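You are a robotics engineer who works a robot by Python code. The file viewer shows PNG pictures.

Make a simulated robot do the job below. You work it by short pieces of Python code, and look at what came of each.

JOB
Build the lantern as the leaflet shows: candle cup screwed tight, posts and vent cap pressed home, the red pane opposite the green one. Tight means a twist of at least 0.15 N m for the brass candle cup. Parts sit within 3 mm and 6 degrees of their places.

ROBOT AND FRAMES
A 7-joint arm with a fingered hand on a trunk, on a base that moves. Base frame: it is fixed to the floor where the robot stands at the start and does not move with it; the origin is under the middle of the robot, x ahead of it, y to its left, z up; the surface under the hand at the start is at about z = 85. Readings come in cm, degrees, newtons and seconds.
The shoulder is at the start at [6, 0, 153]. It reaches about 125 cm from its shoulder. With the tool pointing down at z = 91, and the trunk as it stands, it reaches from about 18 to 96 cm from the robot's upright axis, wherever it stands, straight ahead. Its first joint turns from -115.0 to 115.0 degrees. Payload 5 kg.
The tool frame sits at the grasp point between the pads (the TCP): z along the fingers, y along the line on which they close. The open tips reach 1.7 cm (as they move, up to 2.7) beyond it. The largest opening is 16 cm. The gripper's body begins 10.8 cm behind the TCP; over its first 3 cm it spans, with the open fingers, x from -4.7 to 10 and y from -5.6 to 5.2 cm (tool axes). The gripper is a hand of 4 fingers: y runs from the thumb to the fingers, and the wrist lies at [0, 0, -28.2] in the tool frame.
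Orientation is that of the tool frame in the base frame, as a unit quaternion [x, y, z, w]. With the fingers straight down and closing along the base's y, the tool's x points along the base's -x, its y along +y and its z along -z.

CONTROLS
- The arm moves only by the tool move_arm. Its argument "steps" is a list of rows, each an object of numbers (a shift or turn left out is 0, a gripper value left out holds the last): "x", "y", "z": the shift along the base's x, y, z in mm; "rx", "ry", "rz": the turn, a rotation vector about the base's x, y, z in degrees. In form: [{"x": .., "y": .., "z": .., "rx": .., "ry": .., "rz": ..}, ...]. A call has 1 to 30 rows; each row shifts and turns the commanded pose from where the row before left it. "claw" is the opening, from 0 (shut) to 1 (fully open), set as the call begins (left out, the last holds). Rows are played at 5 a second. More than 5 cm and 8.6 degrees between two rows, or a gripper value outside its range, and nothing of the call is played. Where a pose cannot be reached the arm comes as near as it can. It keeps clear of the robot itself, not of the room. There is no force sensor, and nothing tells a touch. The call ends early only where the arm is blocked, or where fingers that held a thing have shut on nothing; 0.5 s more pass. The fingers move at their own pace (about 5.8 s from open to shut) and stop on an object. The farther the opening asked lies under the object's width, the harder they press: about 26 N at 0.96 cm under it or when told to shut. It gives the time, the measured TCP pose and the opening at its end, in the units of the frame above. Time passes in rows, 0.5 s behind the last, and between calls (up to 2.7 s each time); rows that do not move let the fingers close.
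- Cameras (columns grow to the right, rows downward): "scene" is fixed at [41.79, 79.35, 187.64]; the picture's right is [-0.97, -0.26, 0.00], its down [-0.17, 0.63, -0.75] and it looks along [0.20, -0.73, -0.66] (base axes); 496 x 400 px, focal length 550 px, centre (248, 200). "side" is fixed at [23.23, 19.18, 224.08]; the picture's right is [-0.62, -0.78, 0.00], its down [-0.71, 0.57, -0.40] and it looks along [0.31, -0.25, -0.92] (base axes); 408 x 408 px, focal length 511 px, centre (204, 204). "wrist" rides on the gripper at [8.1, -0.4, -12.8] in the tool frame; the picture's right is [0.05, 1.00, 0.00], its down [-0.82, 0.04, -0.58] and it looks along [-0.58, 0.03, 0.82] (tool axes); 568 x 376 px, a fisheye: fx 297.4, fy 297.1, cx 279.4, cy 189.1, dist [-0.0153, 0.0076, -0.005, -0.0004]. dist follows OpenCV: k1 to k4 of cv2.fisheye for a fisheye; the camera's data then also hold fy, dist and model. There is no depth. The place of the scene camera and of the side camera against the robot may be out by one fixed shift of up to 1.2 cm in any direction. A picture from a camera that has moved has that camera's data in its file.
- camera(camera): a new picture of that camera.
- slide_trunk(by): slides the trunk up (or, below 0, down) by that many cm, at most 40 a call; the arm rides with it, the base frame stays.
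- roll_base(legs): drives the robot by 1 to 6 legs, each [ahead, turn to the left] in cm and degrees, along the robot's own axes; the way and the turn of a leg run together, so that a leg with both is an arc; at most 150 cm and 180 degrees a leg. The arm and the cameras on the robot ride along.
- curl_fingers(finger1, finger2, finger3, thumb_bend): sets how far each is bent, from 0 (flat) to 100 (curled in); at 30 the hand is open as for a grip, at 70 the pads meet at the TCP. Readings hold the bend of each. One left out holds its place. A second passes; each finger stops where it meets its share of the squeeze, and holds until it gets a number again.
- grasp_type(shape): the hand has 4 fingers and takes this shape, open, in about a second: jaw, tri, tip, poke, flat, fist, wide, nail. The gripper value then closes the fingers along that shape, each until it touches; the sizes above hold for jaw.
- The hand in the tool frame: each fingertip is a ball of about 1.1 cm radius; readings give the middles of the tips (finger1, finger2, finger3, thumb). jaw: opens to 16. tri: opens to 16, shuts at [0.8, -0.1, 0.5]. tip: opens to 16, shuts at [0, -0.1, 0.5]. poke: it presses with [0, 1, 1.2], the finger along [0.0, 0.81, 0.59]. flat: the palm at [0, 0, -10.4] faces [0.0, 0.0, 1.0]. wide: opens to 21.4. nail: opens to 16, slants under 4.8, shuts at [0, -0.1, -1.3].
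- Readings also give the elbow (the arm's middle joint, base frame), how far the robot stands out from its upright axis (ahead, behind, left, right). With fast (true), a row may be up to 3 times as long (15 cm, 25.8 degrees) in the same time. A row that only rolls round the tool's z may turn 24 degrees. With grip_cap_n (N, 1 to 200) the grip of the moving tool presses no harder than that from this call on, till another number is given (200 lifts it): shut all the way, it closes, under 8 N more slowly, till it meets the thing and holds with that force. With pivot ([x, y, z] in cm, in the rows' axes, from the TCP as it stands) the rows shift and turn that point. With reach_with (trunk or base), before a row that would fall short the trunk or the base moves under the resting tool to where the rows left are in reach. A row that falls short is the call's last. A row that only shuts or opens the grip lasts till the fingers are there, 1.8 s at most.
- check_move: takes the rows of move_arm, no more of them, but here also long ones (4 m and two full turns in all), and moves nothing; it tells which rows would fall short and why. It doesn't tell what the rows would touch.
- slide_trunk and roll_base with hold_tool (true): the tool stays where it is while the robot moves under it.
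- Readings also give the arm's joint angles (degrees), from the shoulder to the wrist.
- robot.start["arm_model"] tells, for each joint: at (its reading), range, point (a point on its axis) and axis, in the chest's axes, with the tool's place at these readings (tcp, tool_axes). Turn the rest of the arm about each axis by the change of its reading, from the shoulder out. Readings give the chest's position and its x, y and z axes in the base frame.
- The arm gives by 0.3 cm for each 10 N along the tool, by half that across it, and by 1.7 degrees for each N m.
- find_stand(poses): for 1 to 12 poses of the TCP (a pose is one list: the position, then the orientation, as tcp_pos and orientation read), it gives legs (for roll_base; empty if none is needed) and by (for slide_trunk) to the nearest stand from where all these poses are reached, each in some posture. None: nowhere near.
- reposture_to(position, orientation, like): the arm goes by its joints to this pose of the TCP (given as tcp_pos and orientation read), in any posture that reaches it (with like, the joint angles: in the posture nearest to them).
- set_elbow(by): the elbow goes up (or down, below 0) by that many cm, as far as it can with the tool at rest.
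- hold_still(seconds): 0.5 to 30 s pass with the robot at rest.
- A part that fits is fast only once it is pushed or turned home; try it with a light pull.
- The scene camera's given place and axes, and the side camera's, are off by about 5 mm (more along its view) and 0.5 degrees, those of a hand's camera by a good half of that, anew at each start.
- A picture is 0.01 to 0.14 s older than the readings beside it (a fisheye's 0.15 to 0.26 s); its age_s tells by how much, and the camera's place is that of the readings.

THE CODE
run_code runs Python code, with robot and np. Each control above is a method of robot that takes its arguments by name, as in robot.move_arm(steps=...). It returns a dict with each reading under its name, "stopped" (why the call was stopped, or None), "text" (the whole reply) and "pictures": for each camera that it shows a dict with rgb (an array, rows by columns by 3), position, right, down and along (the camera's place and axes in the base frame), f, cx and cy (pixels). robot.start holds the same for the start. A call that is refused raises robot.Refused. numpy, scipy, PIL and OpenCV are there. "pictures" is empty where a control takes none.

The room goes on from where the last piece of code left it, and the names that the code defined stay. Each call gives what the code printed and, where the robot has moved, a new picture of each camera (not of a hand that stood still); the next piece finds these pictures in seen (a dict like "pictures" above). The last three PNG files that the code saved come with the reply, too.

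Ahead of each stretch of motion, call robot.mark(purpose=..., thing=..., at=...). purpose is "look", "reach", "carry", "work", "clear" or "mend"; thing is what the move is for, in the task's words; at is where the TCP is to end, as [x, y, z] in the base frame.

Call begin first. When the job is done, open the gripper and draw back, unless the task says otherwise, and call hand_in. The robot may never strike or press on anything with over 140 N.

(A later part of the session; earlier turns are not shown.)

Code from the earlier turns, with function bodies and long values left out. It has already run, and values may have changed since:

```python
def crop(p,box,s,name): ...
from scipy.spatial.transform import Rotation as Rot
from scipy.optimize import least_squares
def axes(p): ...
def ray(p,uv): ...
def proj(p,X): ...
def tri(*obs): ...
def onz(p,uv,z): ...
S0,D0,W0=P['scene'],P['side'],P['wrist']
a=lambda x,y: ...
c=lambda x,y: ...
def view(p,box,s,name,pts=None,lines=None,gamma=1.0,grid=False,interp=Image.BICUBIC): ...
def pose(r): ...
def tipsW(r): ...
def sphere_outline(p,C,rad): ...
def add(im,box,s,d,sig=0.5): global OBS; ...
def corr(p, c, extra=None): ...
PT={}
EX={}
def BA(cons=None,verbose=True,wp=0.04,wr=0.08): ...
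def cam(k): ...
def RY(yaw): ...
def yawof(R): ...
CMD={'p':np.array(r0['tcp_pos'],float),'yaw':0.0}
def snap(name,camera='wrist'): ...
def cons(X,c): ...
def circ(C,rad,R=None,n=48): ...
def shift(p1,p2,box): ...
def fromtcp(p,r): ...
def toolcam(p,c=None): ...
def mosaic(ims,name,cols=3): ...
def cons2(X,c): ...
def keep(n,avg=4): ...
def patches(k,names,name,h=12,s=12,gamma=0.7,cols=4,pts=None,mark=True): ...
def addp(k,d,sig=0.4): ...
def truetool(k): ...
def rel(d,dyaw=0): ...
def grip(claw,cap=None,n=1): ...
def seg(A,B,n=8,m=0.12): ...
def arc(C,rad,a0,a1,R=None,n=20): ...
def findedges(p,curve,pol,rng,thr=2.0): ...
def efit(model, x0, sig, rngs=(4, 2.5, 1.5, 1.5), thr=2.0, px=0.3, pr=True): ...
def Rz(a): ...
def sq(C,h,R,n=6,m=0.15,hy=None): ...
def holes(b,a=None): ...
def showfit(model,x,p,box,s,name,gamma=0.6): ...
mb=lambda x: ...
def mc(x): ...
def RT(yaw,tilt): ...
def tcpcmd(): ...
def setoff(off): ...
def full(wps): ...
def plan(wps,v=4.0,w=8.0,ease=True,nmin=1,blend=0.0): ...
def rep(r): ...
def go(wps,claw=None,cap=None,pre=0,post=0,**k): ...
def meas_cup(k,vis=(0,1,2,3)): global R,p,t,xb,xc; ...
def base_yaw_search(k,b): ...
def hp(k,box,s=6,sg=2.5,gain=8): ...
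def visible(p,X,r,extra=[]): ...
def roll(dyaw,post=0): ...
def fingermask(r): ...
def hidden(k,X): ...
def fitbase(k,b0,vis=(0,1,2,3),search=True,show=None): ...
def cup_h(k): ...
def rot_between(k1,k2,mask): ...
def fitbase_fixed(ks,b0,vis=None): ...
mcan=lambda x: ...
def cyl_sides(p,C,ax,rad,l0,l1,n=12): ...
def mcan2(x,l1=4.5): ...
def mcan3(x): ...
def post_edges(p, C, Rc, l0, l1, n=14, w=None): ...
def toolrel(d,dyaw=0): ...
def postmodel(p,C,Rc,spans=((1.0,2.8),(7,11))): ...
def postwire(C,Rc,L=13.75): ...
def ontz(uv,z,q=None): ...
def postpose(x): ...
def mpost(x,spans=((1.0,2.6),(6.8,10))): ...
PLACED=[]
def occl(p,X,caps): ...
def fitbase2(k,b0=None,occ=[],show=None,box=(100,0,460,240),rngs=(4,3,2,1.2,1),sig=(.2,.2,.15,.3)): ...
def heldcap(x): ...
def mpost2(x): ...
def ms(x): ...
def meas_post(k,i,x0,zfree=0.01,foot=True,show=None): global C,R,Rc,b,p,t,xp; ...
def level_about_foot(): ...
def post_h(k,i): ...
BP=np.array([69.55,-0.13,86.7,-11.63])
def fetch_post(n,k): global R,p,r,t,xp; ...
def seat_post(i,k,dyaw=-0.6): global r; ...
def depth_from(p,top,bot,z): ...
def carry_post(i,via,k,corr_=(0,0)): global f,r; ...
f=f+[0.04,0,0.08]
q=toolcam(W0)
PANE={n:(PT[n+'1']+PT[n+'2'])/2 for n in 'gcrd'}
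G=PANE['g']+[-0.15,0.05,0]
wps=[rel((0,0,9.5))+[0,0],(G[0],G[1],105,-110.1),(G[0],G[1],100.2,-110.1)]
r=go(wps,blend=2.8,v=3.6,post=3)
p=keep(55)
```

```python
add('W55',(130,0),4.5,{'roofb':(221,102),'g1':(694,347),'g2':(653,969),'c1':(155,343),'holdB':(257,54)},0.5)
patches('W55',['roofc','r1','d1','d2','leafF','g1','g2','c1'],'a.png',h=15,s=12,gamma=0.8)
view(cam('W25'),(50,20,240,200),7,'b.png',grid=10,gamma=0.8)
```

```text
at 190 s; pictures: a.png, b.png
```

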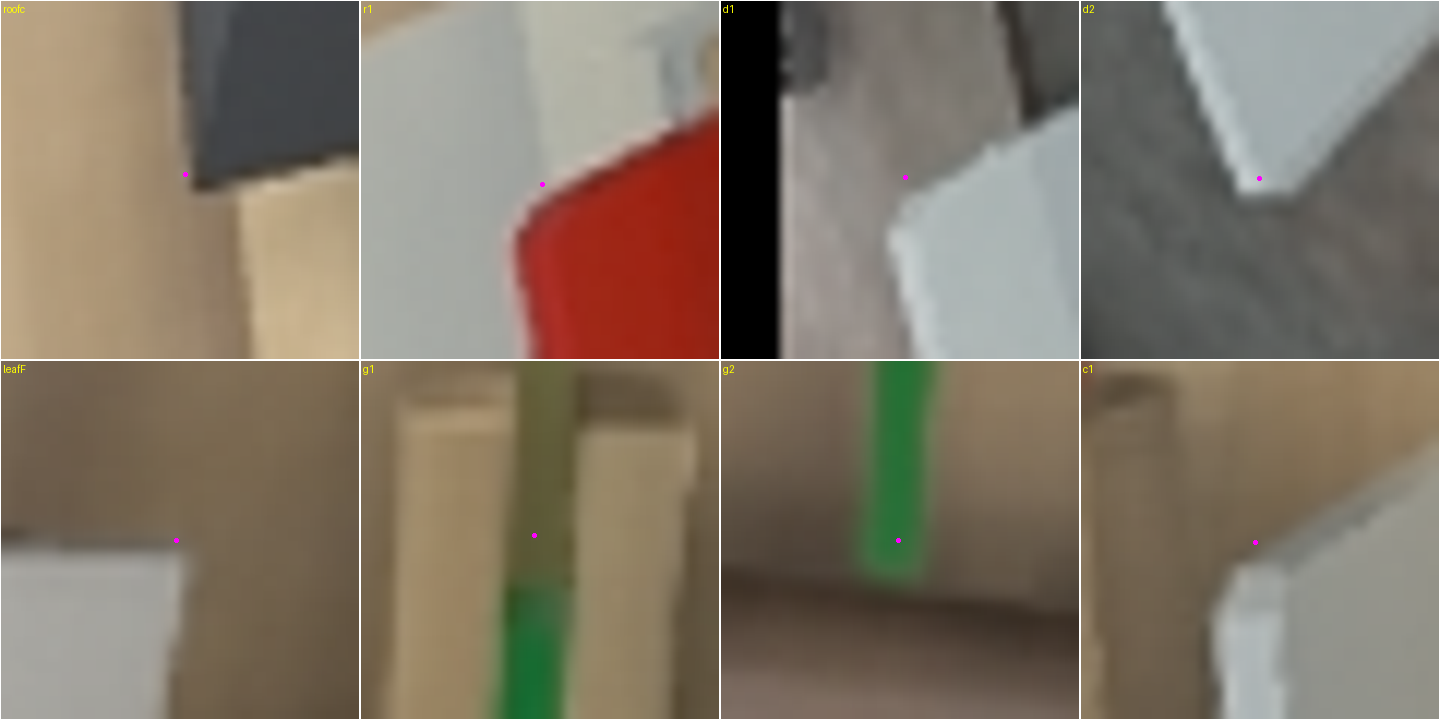

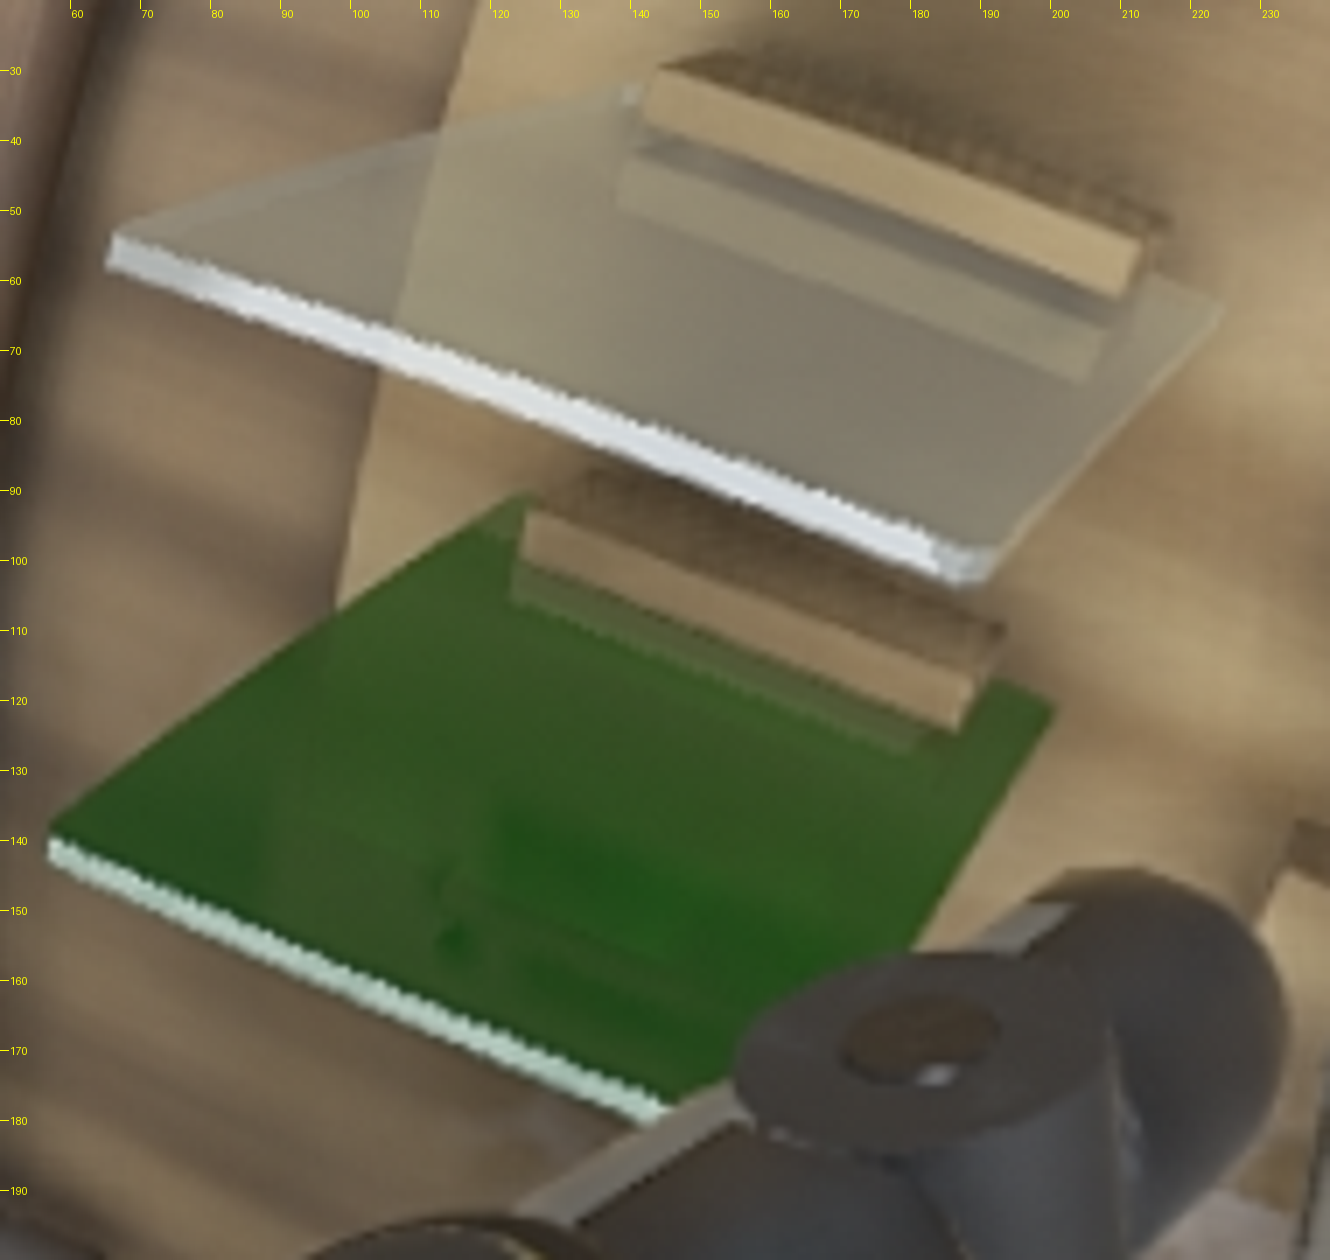

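```python
addp('W55',{'roofc':(193,193),'leafF':(189,555)}); addp('W55',{'r1':(535,208),'d1':(905,200),'d2':(1258,196)},0.8)
BA(cons2,wp=0.1,wr=0.1,verbose=False); print(EX['W55'])
p=cam('W55'); t,R=truetool('W55'); p25=cam('W25')
def mg(x):
    C=x[:3]; Rc=RT(x[3],[x[4],0]); w,h,d=x[5:8]; f=lambda a,b,n=12,m=0.08:seg(C+Rc.apply(a),C+Rc.apply(b),n,m)
    return [(p,f([w,d,0],[-w,d,0],20),0),(p,f([w,-d,0],[-w,-d,0],20),0),(p,f([w,d,0],[w,d,h]),0),(p,f([w,-d,0],[w,-d,h]),0),
            (p,f([w,-d,h-.25],[w,d,h-.25],3,.35),0),(p,f([w,-d,.25],[w,d,.25],3,.35),0),(p,f([-w+.1,-d,.15],[-w+.1,d,.15],3,.35),0),
            (p25,f([-w,d,0],[-w,d,h]),0),(p25,f([w,d,5],[w,d,h]),0),(p25,f([w-1.1,-d,h],[w-.3,-d,h],4),0),(p25,f([-w,d,0],[2,d,0]),0)]
G=(PT['g1']+PT['g2'])/2
xg=efit(mg,list(G)+[-110.1,0,4.55,11.9,0.15],[.2,.2,.2,1,1,.1,.2,.05],rngs=(2.5,1.5,1,1))
print(R.inv().apply(xg[:3]-t),xg[3]-yawof(R))
mosaic([showfit(mg,xg,p,(250,40,310,225),6,None),showfit(mg,xg,p25,(50,80,210,200),5,None)],'a.png',2)
```

```text
cost 40.95493073183735 261
scene [-0.106 -0.311 -0.354 -0.179 -0.328  0.153] [0.493 0.462 0.456 0.179 0.192 0.154]
side [ 0.684 -0.127  1.044 -0.013  0.278  0.214] [0.561 0.54  0.367 0.214 0.22  0.128]
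wrist [ 0.12  -0.074 -0.149  0.208 -0.08  -0.33 ] [0.053 0.058 0.088 0.097 0.106 0.115]
[-0.011 -0.063  0.013  0.065 -0.013 -0.045]
fit [  67.525  -49.341   97.868 -110.172    0.099    4.646   12.41     0.142] sd [0.004 0.009 0.011 0.075 0.094 0.009 0.067 0.003] n 91 medpx 0.13
[-0.103  0.031  2.22 ] -0.2039272952614084
at 190 s; pictures: a.png
```

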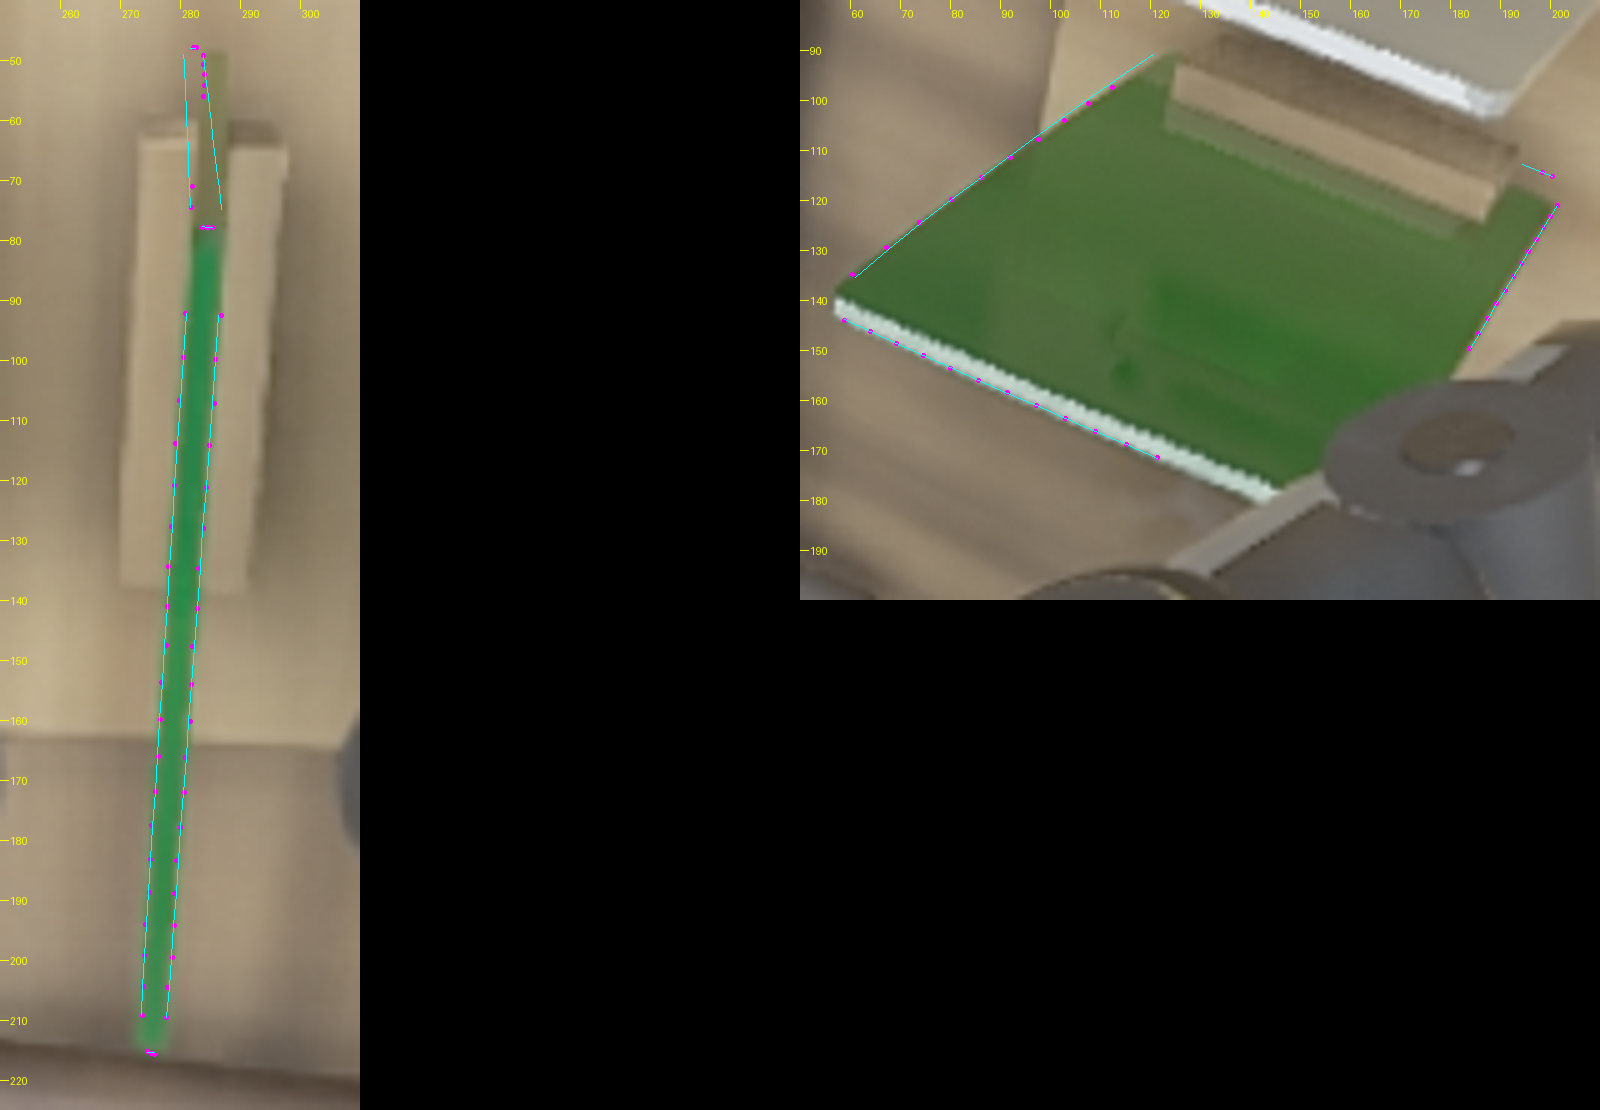

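```python
xg=efit(mg,list(G)+[-110.1,-1.3,4.58,11.9,0.15],[.2,.2,.2,1,1,.1,.2,.05],rngs=(2.5,1.5,1,1))
print(R.inv().apply(xg[:3]-t),xg[3]-yawof(R))
mosaic([showfit(mg,xg,p,(250,40,310,225),5,None),showfit(mg,xg,p25,(50,80,210,200),4,None)],'a.png',2)
```

```text
fit [  67.504  -49.402   97.844 -110.254   -1.507    4.686   12.048    0.15 ] sd [0.004 0.009 0.012 0.071 0.066 0.009 0.049 0.003] n 110 medpx 0.13
[-0.167  0.032  2.244] -0.28653402542109063
at 190 s; pictures: a.png
```

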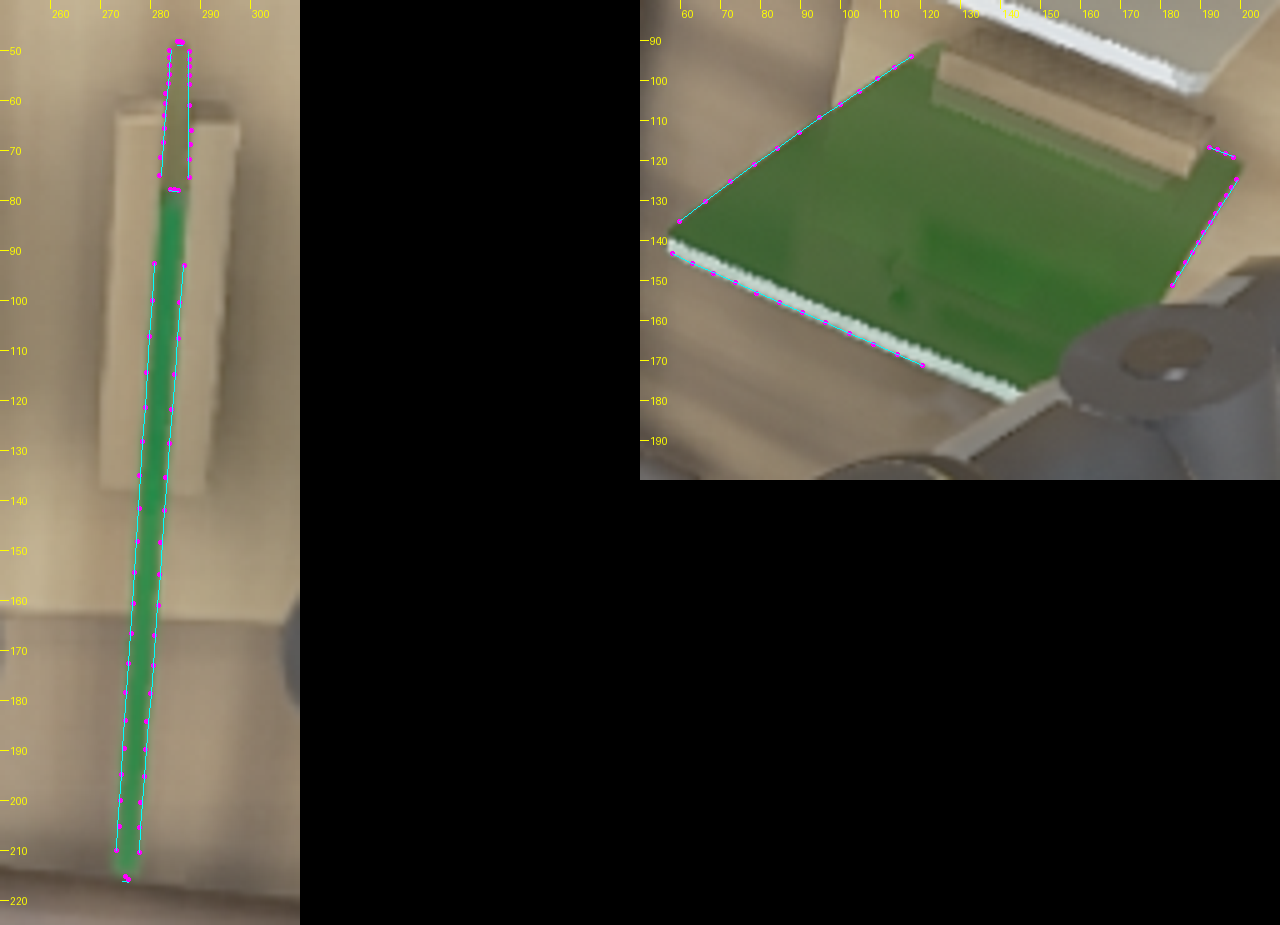

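```python
r=go([toolrel((-0.15,0.25,1.0),-0.2)+[-3,0],toolrel((-0.15,0.25,3.25),-0.2)+[-4.5,0]],v=1.2,w=2.5,blend=1)
r=grip(0,10)
p=keep(56); t,R=truetool('W56')
PWD,PH,PD=4.65,12.0,0.15
def panepose(x): return t+R.apply(x[:3]), R*Rot.from_rotvec(np.radians([x[3],x[4],0]))*Rz(x[5])
def panewire(C,Rc):
    w,h,d=PWD,PH,PD; L=[]
    for s_ in (d,-d):
        K=[[w-.25,s_,0],[w,s_,.25],[w,s_,h-.25],[w-.25,s_,h],[-w+.25,s_,h],[-w,s_,h-.25],[-w,s_,.25],[-w+.25,s_,0],[w-.25,s_,0]]
        L+=[seg(C+Rc.apply(K[i]),C+Rc.apply(K[i+1]),8,0) for i in range(8)]
    return L+[seg(C+Rc.apply([a,d,z]),C+Rc.apply([a,-d,z]),2,0) for a in (w,-w) for z in (.25,h-.25)]
C,Rc=panepose([0,0.05,-1,4.5,0,0])
mosaic([view(p,(230,40,330,270),5,None,grid=10,gamma=0.7,lines=panewire(C,Rc)),view(p,(230,40,330,270),5,None,grid=10,gamma=0.7)],'a.png',2)
```

```text
t=192.5 tcp [ 67.91 -49.59  96.81] err [ 0.243 -0.27  -0.14 ] yawcmd -110.30 roterr [-0.187 -0.081 -0.257] gap 2.89 stopped None
   tips [[3.01, 12.54, -1.52], [-0.02, 2.48, 0.7], [-2.99, 12.51, -1.47], [0.03, -2.71, 0.41]] j [37.5, 75.5, -3.4, 72.5, 10.3, 28.2, -26.7]
t=194.2 tcp [ 67.81 -49.45  96.95] err [ 0.143 -0.13   0.   ] yawcmd -110.30 roterr [-0.037 -0.104  0.002] gap 0.02 stopped None
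   tips [[2.95, 12.38, -1.36], [0.0, 0.76, 0.61], [-3.01, 12.27, -1.34], [0.03, -1.41, 0.45]] j [37.5, 75.6, -3.3, 72.5, 10.3, 28.1, -26.7]
stated-cam minus tcp-cam [ 0.145  0.148 -0.17 ]
at 194 s; pictures: scene, wrist, side, a.png
```

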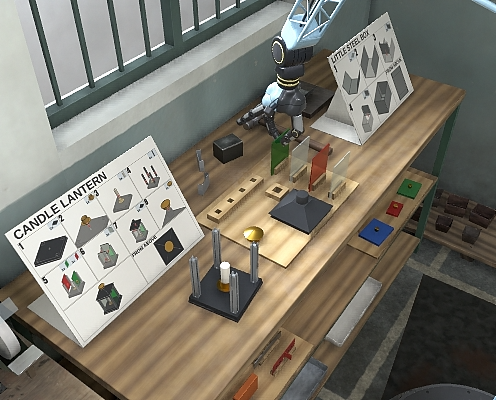

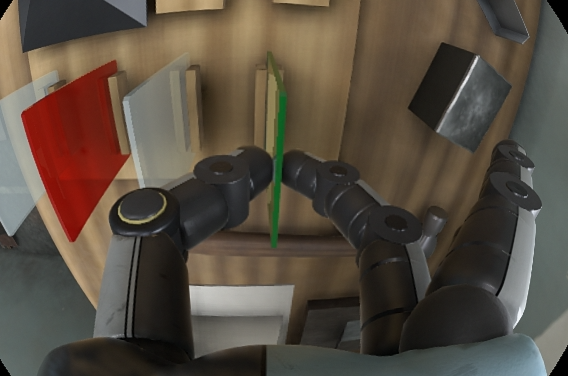

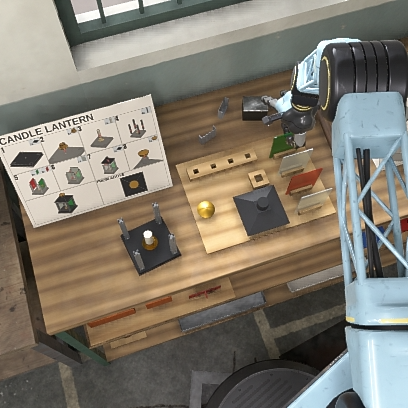

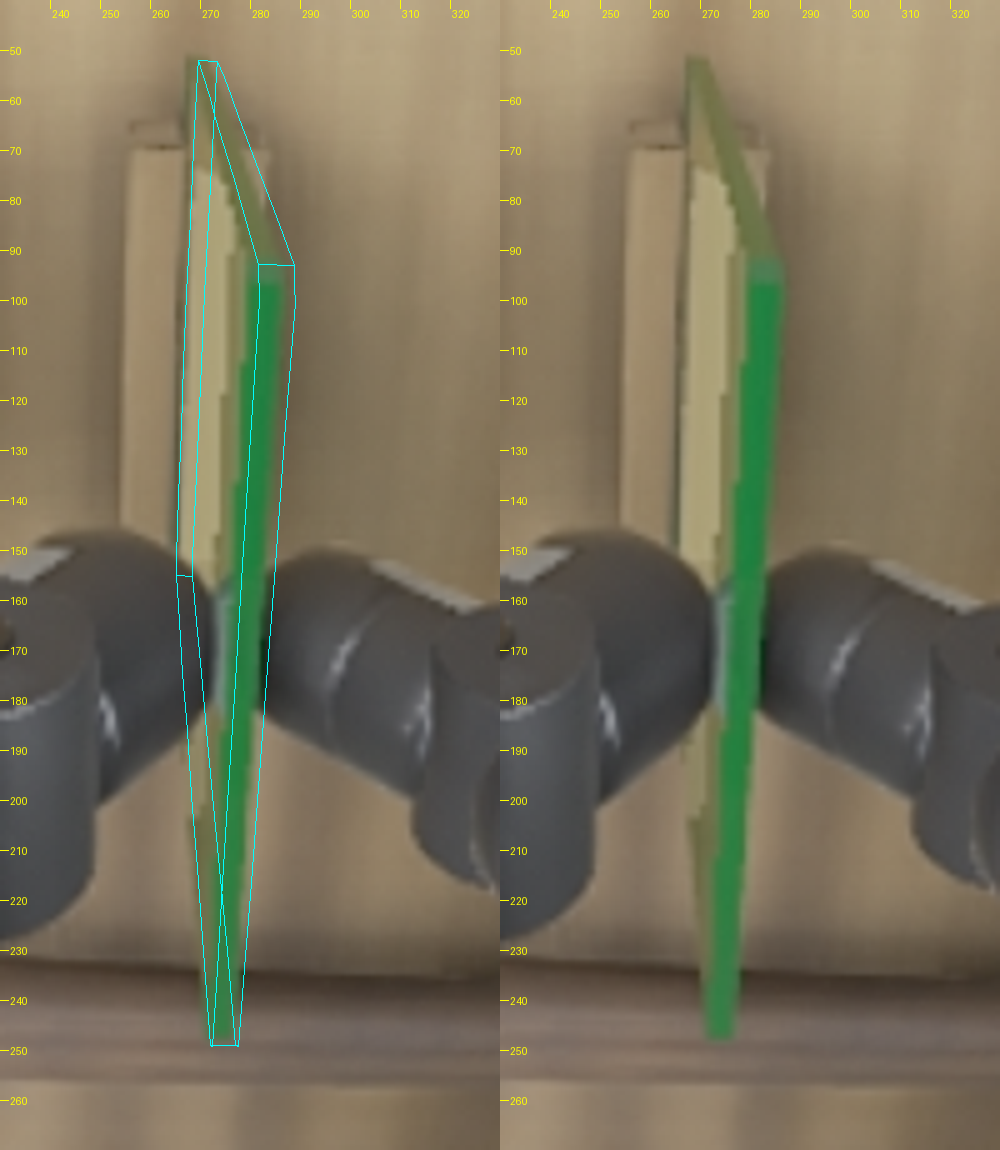

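```python
def mpane(x):
    C,Rc=panepose(x); w,h,d=PWD,PH,PD; f=lambda a,b,n=12,m=0.08:seg(C+Rc.apply(a),C+Rc.apply(b),n,m)
    return [(p,f([w,d,0],[1.2,d,0],10),0),(p,f([-1.5,d,0],[-w,d,0],8),0),(p,f([w,-d,0],[-w,-d,0],20),0),(p,f([w,d,0],[w,d,h]),0),(p,f([w,-d,h],[-1,-d,h],10,0.05),0),
            (p,f([w,-d,h-.25],[w,d,h-.25],3,.35),0),(p,f([w-.25,-d,0],[w-.25,d,0],3,.35),0),(p,f([-w+.1,-d,.15],[-w+.1,d,.15],3,.35),0)]
xq=efit(mpane,[0.03,-0.06,-0.95,4.7,0,0],[.3,.3,.3,2,1,2],rngs=(3,2,1,1))
def side_pose(n):
    a=BP[3]+90*n; return BP[:3]+5*np.array([np.cos(np.radians(a)),np.sin(np.radians(a)),0]),a-90
Sg,yg=side_pose(0)
robot.mark(purpose='carry',thing='green pane',at=[Sg[0],Sg[1],97.8])
r=go(rel((0,0,3.2)),v=0.9,pre=1,post=1)
p=keep(57); t,R=truetool('W57')
xq=efit(mpane,xq,[.3,.3,.3,2,1,2],rngs=(5,3,2,1,1)); C,Rc=panepose(xq)
mosaic([showfit(mpane,xq,p,(230,40,330,270),5,None),view(p,(230,40,330,270),5,None,grid=10,gamma=0.7)],'a.png',2)
```

```text
fit [ 0.126 -0.034 -0.969  3.953 -0.565 -0.247] sd [0.011 0.004 0.021 0.055 0.076 0.071] n 56 medpx 0.13
t=195.9 tcp [ 67.8  -49.46 100.16] err [ 0.133 -0.14   0.01 ] yawcmd -110.30 roterr [-0.037 -0.104  0.002] gap 0.02 stopped None
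   tips [[2.9, 10.05, 0.28], [-0.06, 0.76, 0.61], [-2.99, 9.55, 0.47], [0.03, -1.41, 0.45]] j [37.4, 72.1, -3.4, 75.1, 10.2, 28.8, -26.6]
stated-cam minus tcp-cam [ 0.095  0.278 -0.04 ]
fit [ 0.19  -0.065 -0.756  4.218 -5.417  0.304] sd [0.013 0.004 0.027 0.063 0.168 0.07 ] n 62 medpx 0.24
at 196 s; pictures: scene, wrist, side, a.png
```

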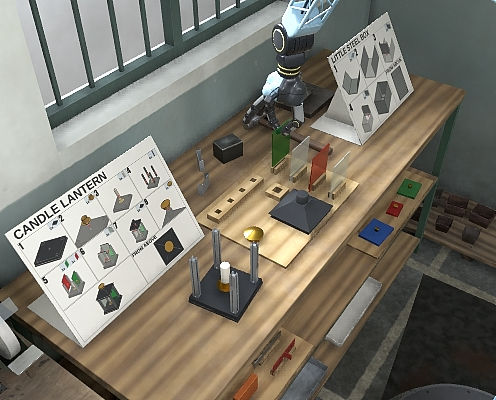

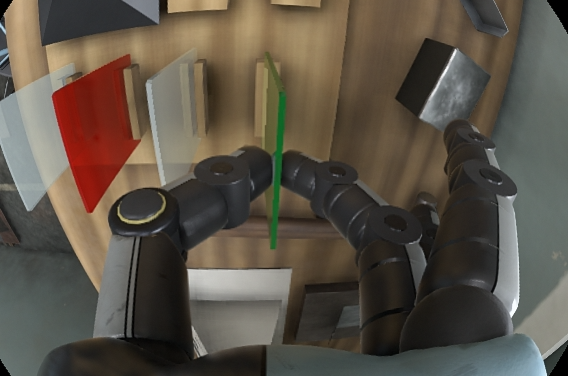

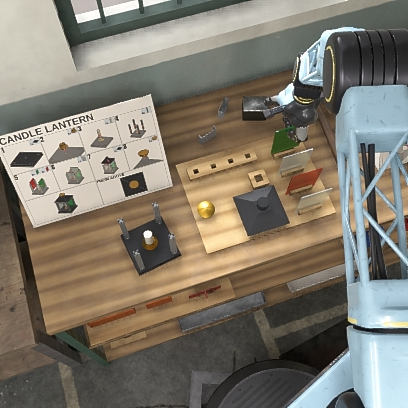

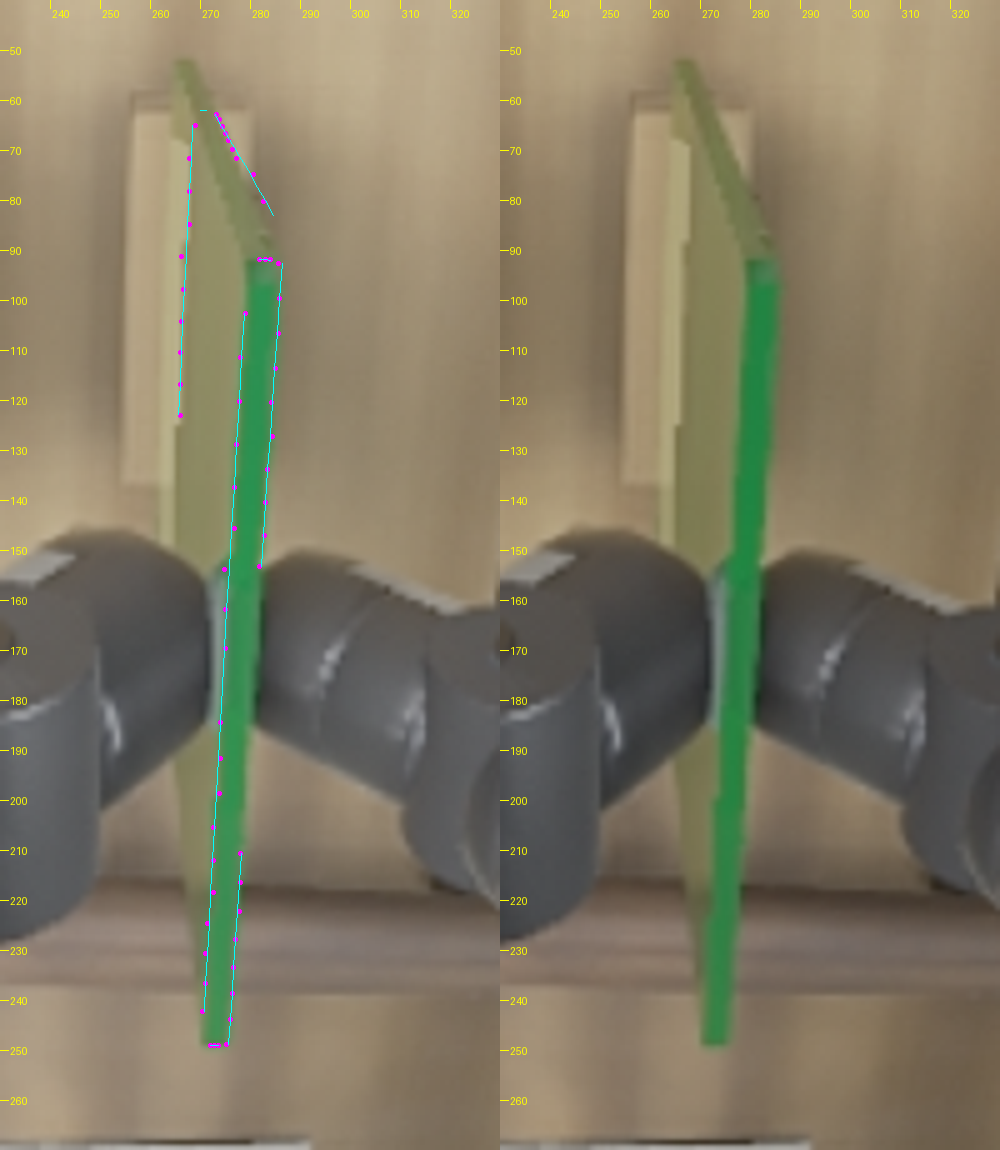

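```python
def pane_from_pts(nb,nt,ft,x0=(0.05,-0.05,-1,5,0,0),sig=(.5,.5,.3,5,3,5)):
    x0=np.array(x0,float)
    def res(x):
        C,Rc=panepose(x); X=C+Rc.apply([[PWD,0,PH-.25],[PWD,0,.25],[-PWD+.25,0,0]])
        return np.r_[((proj(p,X)-np.array([nb,nt,ft]))/0.3).ravel(),(x-x0)/np.array(sig)]
    s=least_squares(res,x0); print('pane',s.x,'sd',np.sqrt(np.diag(np.linalg.inv(s.jac.T@s.jac)))); return s.x
p=cam('W56'); t,R=truetool('W56'); pane_from_pts((269.2,51.3),(283.1,92.2),(273.7,247.9))
p=cam('W57'); t,R=truetool('W57'); xq=pane_from_pts((266.8,51.7),(282.3,92.0),(272.8,249.2))
C,Rc=panepose(xq); setoff(R.inv().apply(C+Rc.apply([0,0,PH])-t)); print(CMD)
wps=[rel((0,0,5)),(Sg[0]-2,Sg[1]-15,102,yg,-xq[3],-xq[4]),(Sg[0]-0.13,Sg[1]+0.1,102,yg),(Sg[0]-0.13,Sg[1]+0.1,100.0,yg)]
print(robot.check_move(steps=plan(wps,blend=3,v=3))['text'])
r=go(wps,blend=3,v=2.8,post=3)
p=keep(58); t,R=truetool('W58'); C,Rc=panepose(xq)
def lanternwire(b): return [c for h in holes(b) for c in postwire(h+[0,0,12.58],RY(b[3]),12.58)[:-2]]
mosaic([view(p,(230,30,330,260),5,None,grid=10,gamma=0.7,lines=panewire(C,Rc)+lanternwire(BP)),view(p,(230,30,330,260),5,None,grid=10,gamma=0.7)],'a.png',2)
```

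```text
pane [ 0.011 -0.037 -0.92   5.016  0.204 -0.041] sd [0.018 0.011 0.035 0.133 0.129 0.139]
pane [ 0.046 -0.08  -1.036  5.743 -0.091  0.086] sd [0.018 0.011 0.034 0.133 0.128 0.138]
{'p': array([ 67.281, -49.149,  89.179]), 'yaw': -110.3, 'tilt': array([-4.5,  0. ]), 'off': array([ 0.027, -1.281, 10.904])}
every row is in reach
fingertips at the last pose, as now bent (base frame): [[84.9, -0.2, 111.6], [75.3, -1.3, 110.4], [83.3, -6.0, 111.4], [73.2, -0.9, 110.4]]
t=201.8 tcp [ 74.5   -1.1  110.85] err [ 0.012  0.018 -0.127] yawcmd -101.63 roterr [-0.072 -0.026 -0.158] gap 0.02 stopped None
   tips [[2.9, 10.05, 0.28], [-0.06, 0.76, 0.61], [-2.99, 9.55, 0.47], [0.03, -1.41, 0.45]] j [-4.1, 54.1, -7.1, 101.7, 15.0, 19.5, -1.9]
stated-cam minus tcp-cam [0.286 0.134 0.07 ]
at 202 s; pictures: scene, wrist, side, a.png
```

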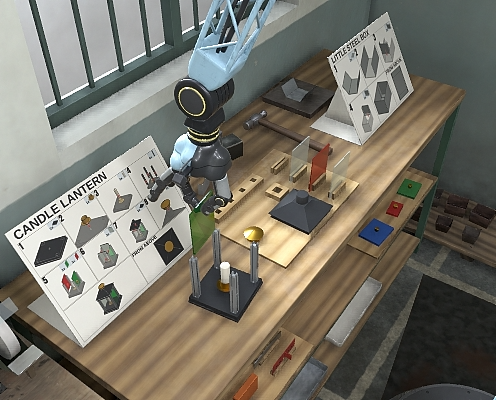

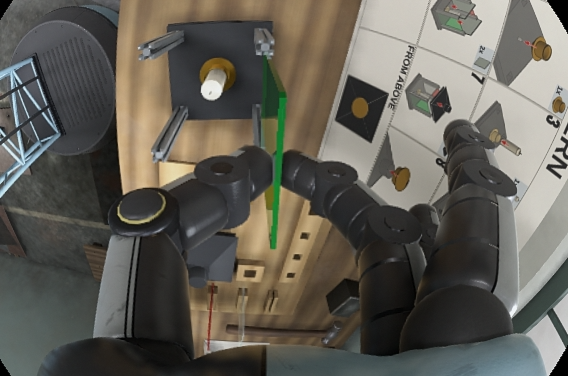

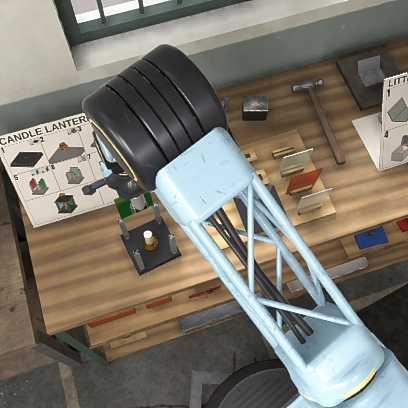

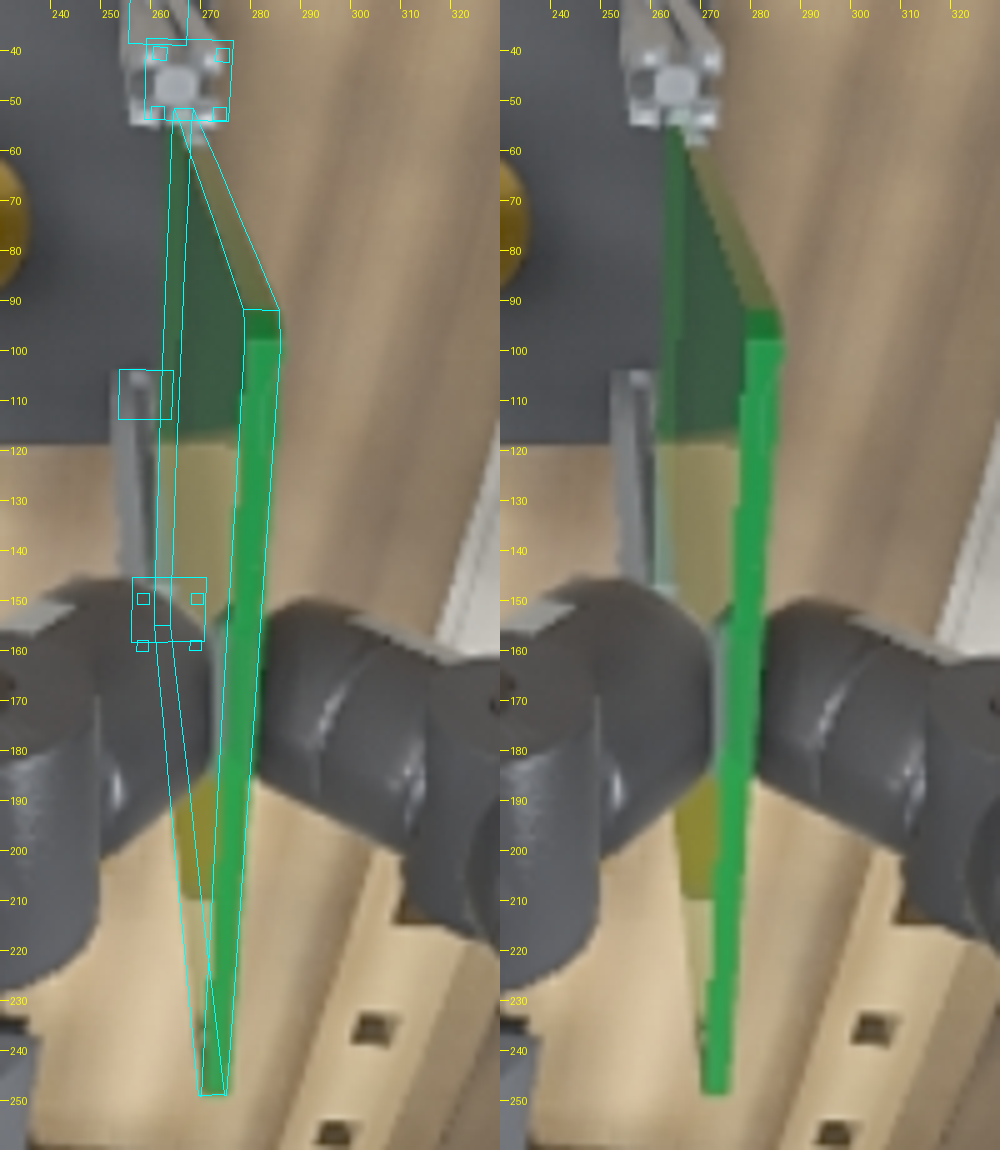

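```python
def tops(b): return {'p%d'%i:h+[0,0,12.58] for i,h in enumerate(holes(b))}
b=fitbase2('W58',occ=[(C+Rc.apply([x_,0,0]),C+Rc.apply([x_,0,12]),0.5) for x_ in np.arange(-4.6,4.7,0.5)])
ims=[]
for n,X in tops(b).items():
    u=np.round(proj(p,X)); bx=(u[0]-15,u[1]-15,u[0]+15,u[1]+15); print(n,bx[:2])
    ims.append(view(p,bx,12,None,gamma=0.8,lines=postwire(X,RY(b[3]))[8:-2])); ims.append(view(p,bx,12,None,gamma=0.8))
mosaic(ims[0::2]+ims[1::2],'a.png',4)
mosaic([view(cam('S58'),(175,195,235,275),12,None,gamma=0.7),view(cam('D58'),(108,190,168,240),12,None,gamma=0.7)],'b.png',2)
```

```text
base fit [ 69.337  -0.169  86.665 -11.518] sd [0.014 0.019 0.063 0.218] n 43 medpx 0.12
p0 (np.float64(247.0), np.float64(140.0))
p1 (np.float64(250.0), np.float64(33.0))
p2 (np.float64(130.0), np.float64(38.0))
p3 (np.float64(143.0), np.float64(142.0))
at 202 s; pictures: a.png, b.png
```

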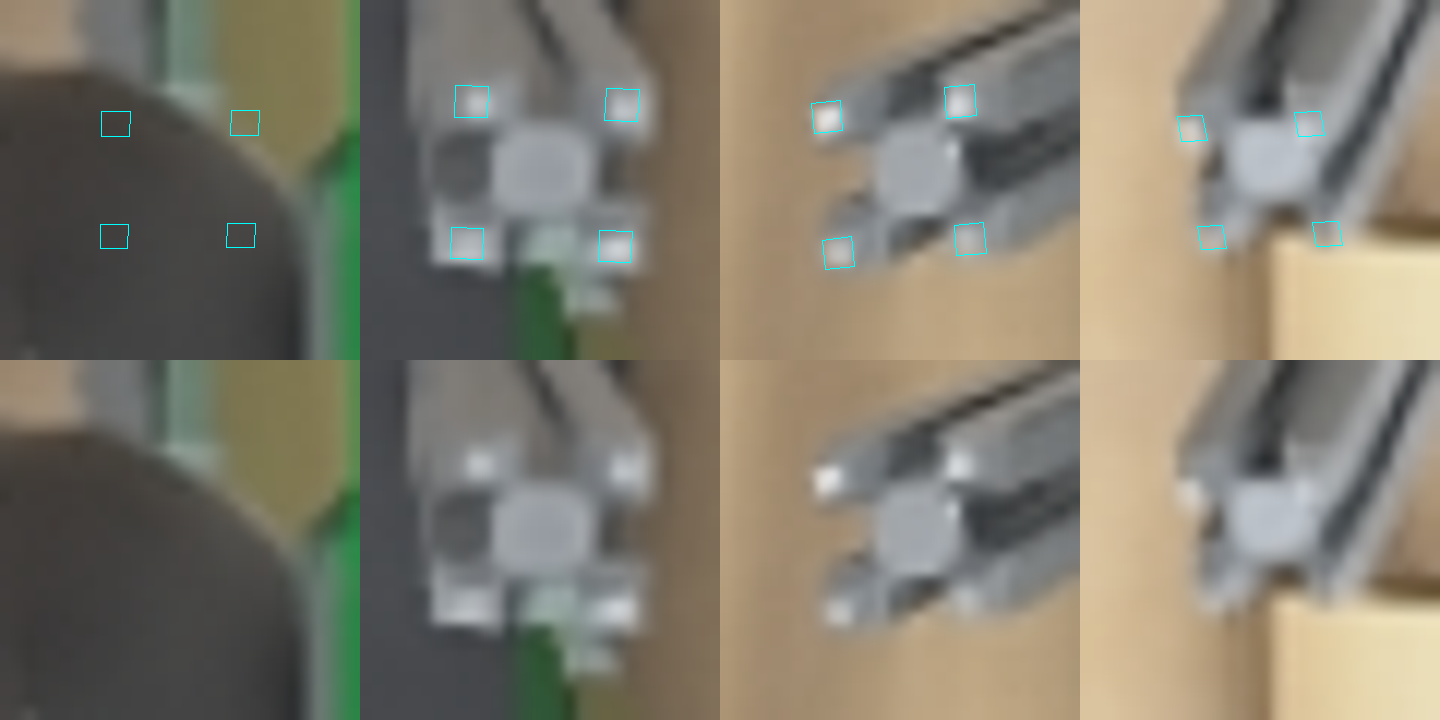

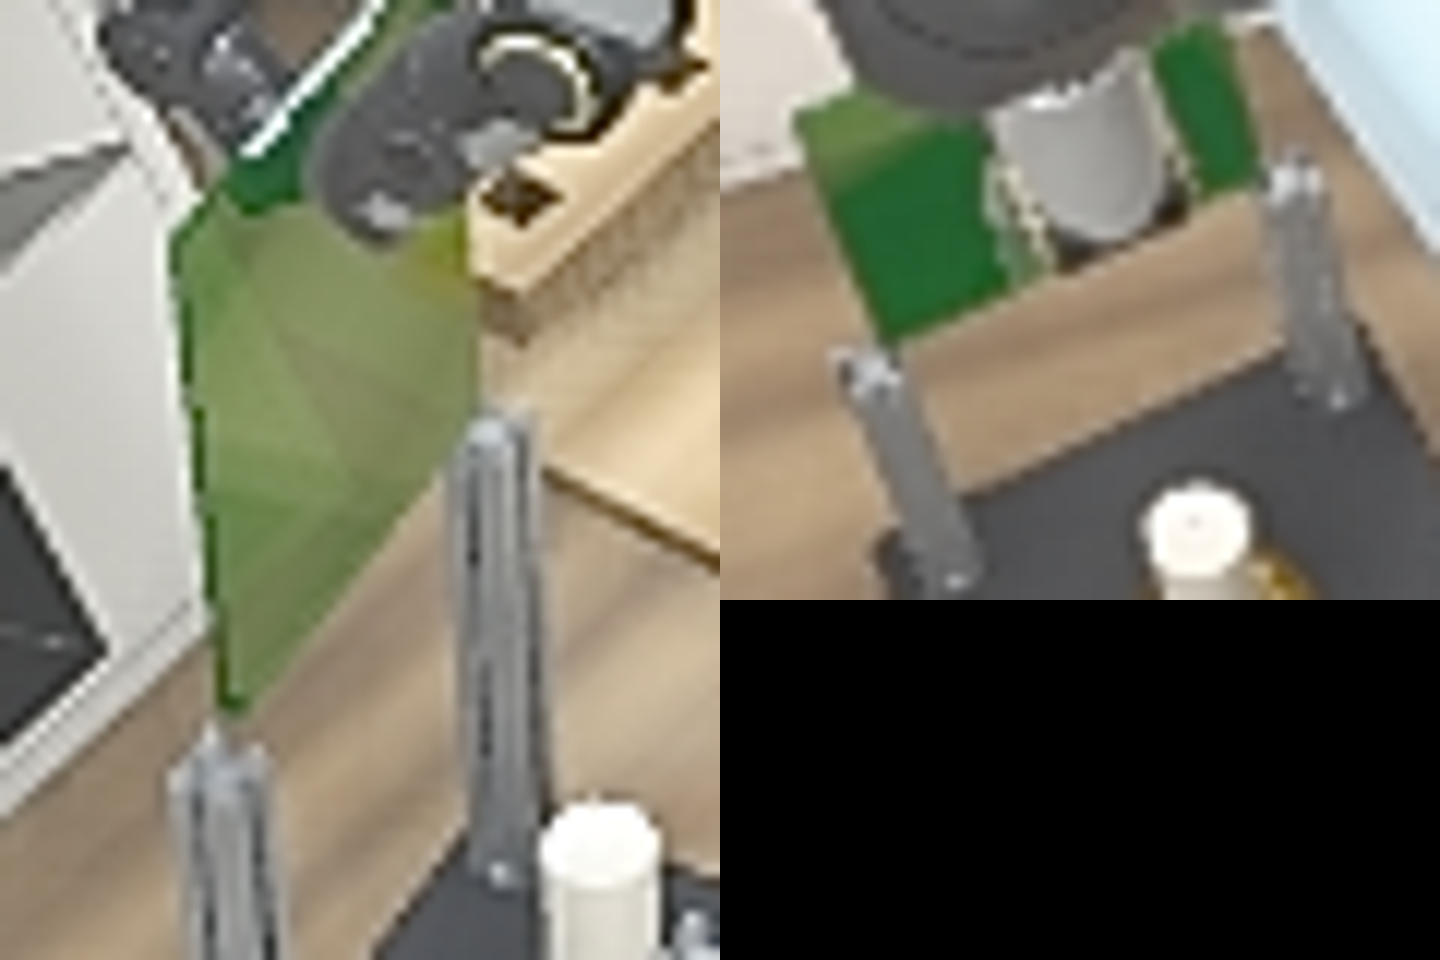

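```python
def pane_report(n):
    global C,Rc
    C,Rc=panepose(xq); a=b[3]+90*n; S=b[:3]+5*np.array([np.cos(np.radians(a)),np.sin(np.radians(a)),0]); Rs=RY(CMD['yaw'])
    f=C+Rc.apply([0,0,PH])-S; dy=(yawof(Rc)-b[3]+45)%90-45
    print('bottom-slot',f,'along/across',Rs.inv().apply(f)[:2],'top',Rs.inv().apply(C-S),'axis',np.degrees(Rs.inv().apply(Rc.apply([0,0,1]))[:2]),'dyaw %.2f'%dy); return f,dy
def level_pane():
    setoff(R.inv().apply(C+Rc.apply([0,0,PH])-t))
    a=RY(CMD['yaw']).inv().apply(Rc.apply([0,0,1])); return list(CMD['tilt']+np.degrees([a[1],-a[0]]))
def paneocc(): return [(C+Rc.apply([x_,0,0]),C+Rc.apply([x_,0,12]),0.5) for x_ in np.arange(-4.6,4.7,0.5)]
xq=pane_from_pts((265.4,51.5),(282.5,92.0),(272.8,249.2)); f,dy=pane_report(0)
tl=level_pane(); print(tl)
r=go([rel((-f[0],-f[1],12.8-f[2]),-dy)+tl,rel((-f[0],-f[1],11.2-f[2]),-dy)],v=0.35,post=2)
p=keep(59); t,R=truetool('W59'); C,Rc=panepose(xq); b=fitbase2('W59',occ=paneocc()); f,dy=pane_report(0)
def pane_view(k,name='a.png'):
    u=np.round(proj(cam('S0'),C+[0,0,-8]))
    mosaic([view(p,(230,30,330,260),4.5,None,grid=10,gamma=0.7,lines=panewire(C,Rc)+lanternwire(b)),view(p,(230,30,330,260),4.5,None,grid=10,gamma=0.7),view(cam('S%d'%k),(u[0]-35,u[1]-50,u[0]+35,u[1]+60),7,None,gamma=0.7)],name,3)
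pane_view(59)
```

```text
pane [ 0.049 -0.075 -1.043  6.327 -0.035  0.152] sd [0.018 0.011 0.034 0.133 0.128 0.138]
bottom-slot [-0.046  0.158 13.222] along/across [ 0.146 -0.077] top [  0.157   0.046 -25.221] axis [-0.053 -0.583] dyaw -0.51
[np.float64(-6.3258222711924335), np.float64(0.144606625151252)]
t=203.9 tcp [ 74.46  -1.34 108.87] err [ 0.037 -0.078 -0.088] yawcmd -101.12 roterr [0.009 0.313 0.071] gap 0.03 stopped None
   tips [[2.9, 10.05, 0.28], [-0.06, 0.76, 0.61], [-2.99, 9.55, 0.47], [-0.06, -1.27, 0.28]] j [-3.1, 55.8, -6.0, 101.5, 14.8, 17.3, -2.8]
stated-cam minus tcp-cam [ 0.036  0.131 -0.032]
base fit [ 69.436  -0.128  86.607 -11.698] sd [0.014 0.017 0.06  0.218] n 43 medpx 0.12
bottom-slot [-0.09  -0.088 11.291] along/across [-0.104 -0.071] top [ -0.121  -0.02  -23.291] axis [ 0.083 -0.241] dyaw 0.40
at 204 s; pictures: scene, wrist, side, a.png
```

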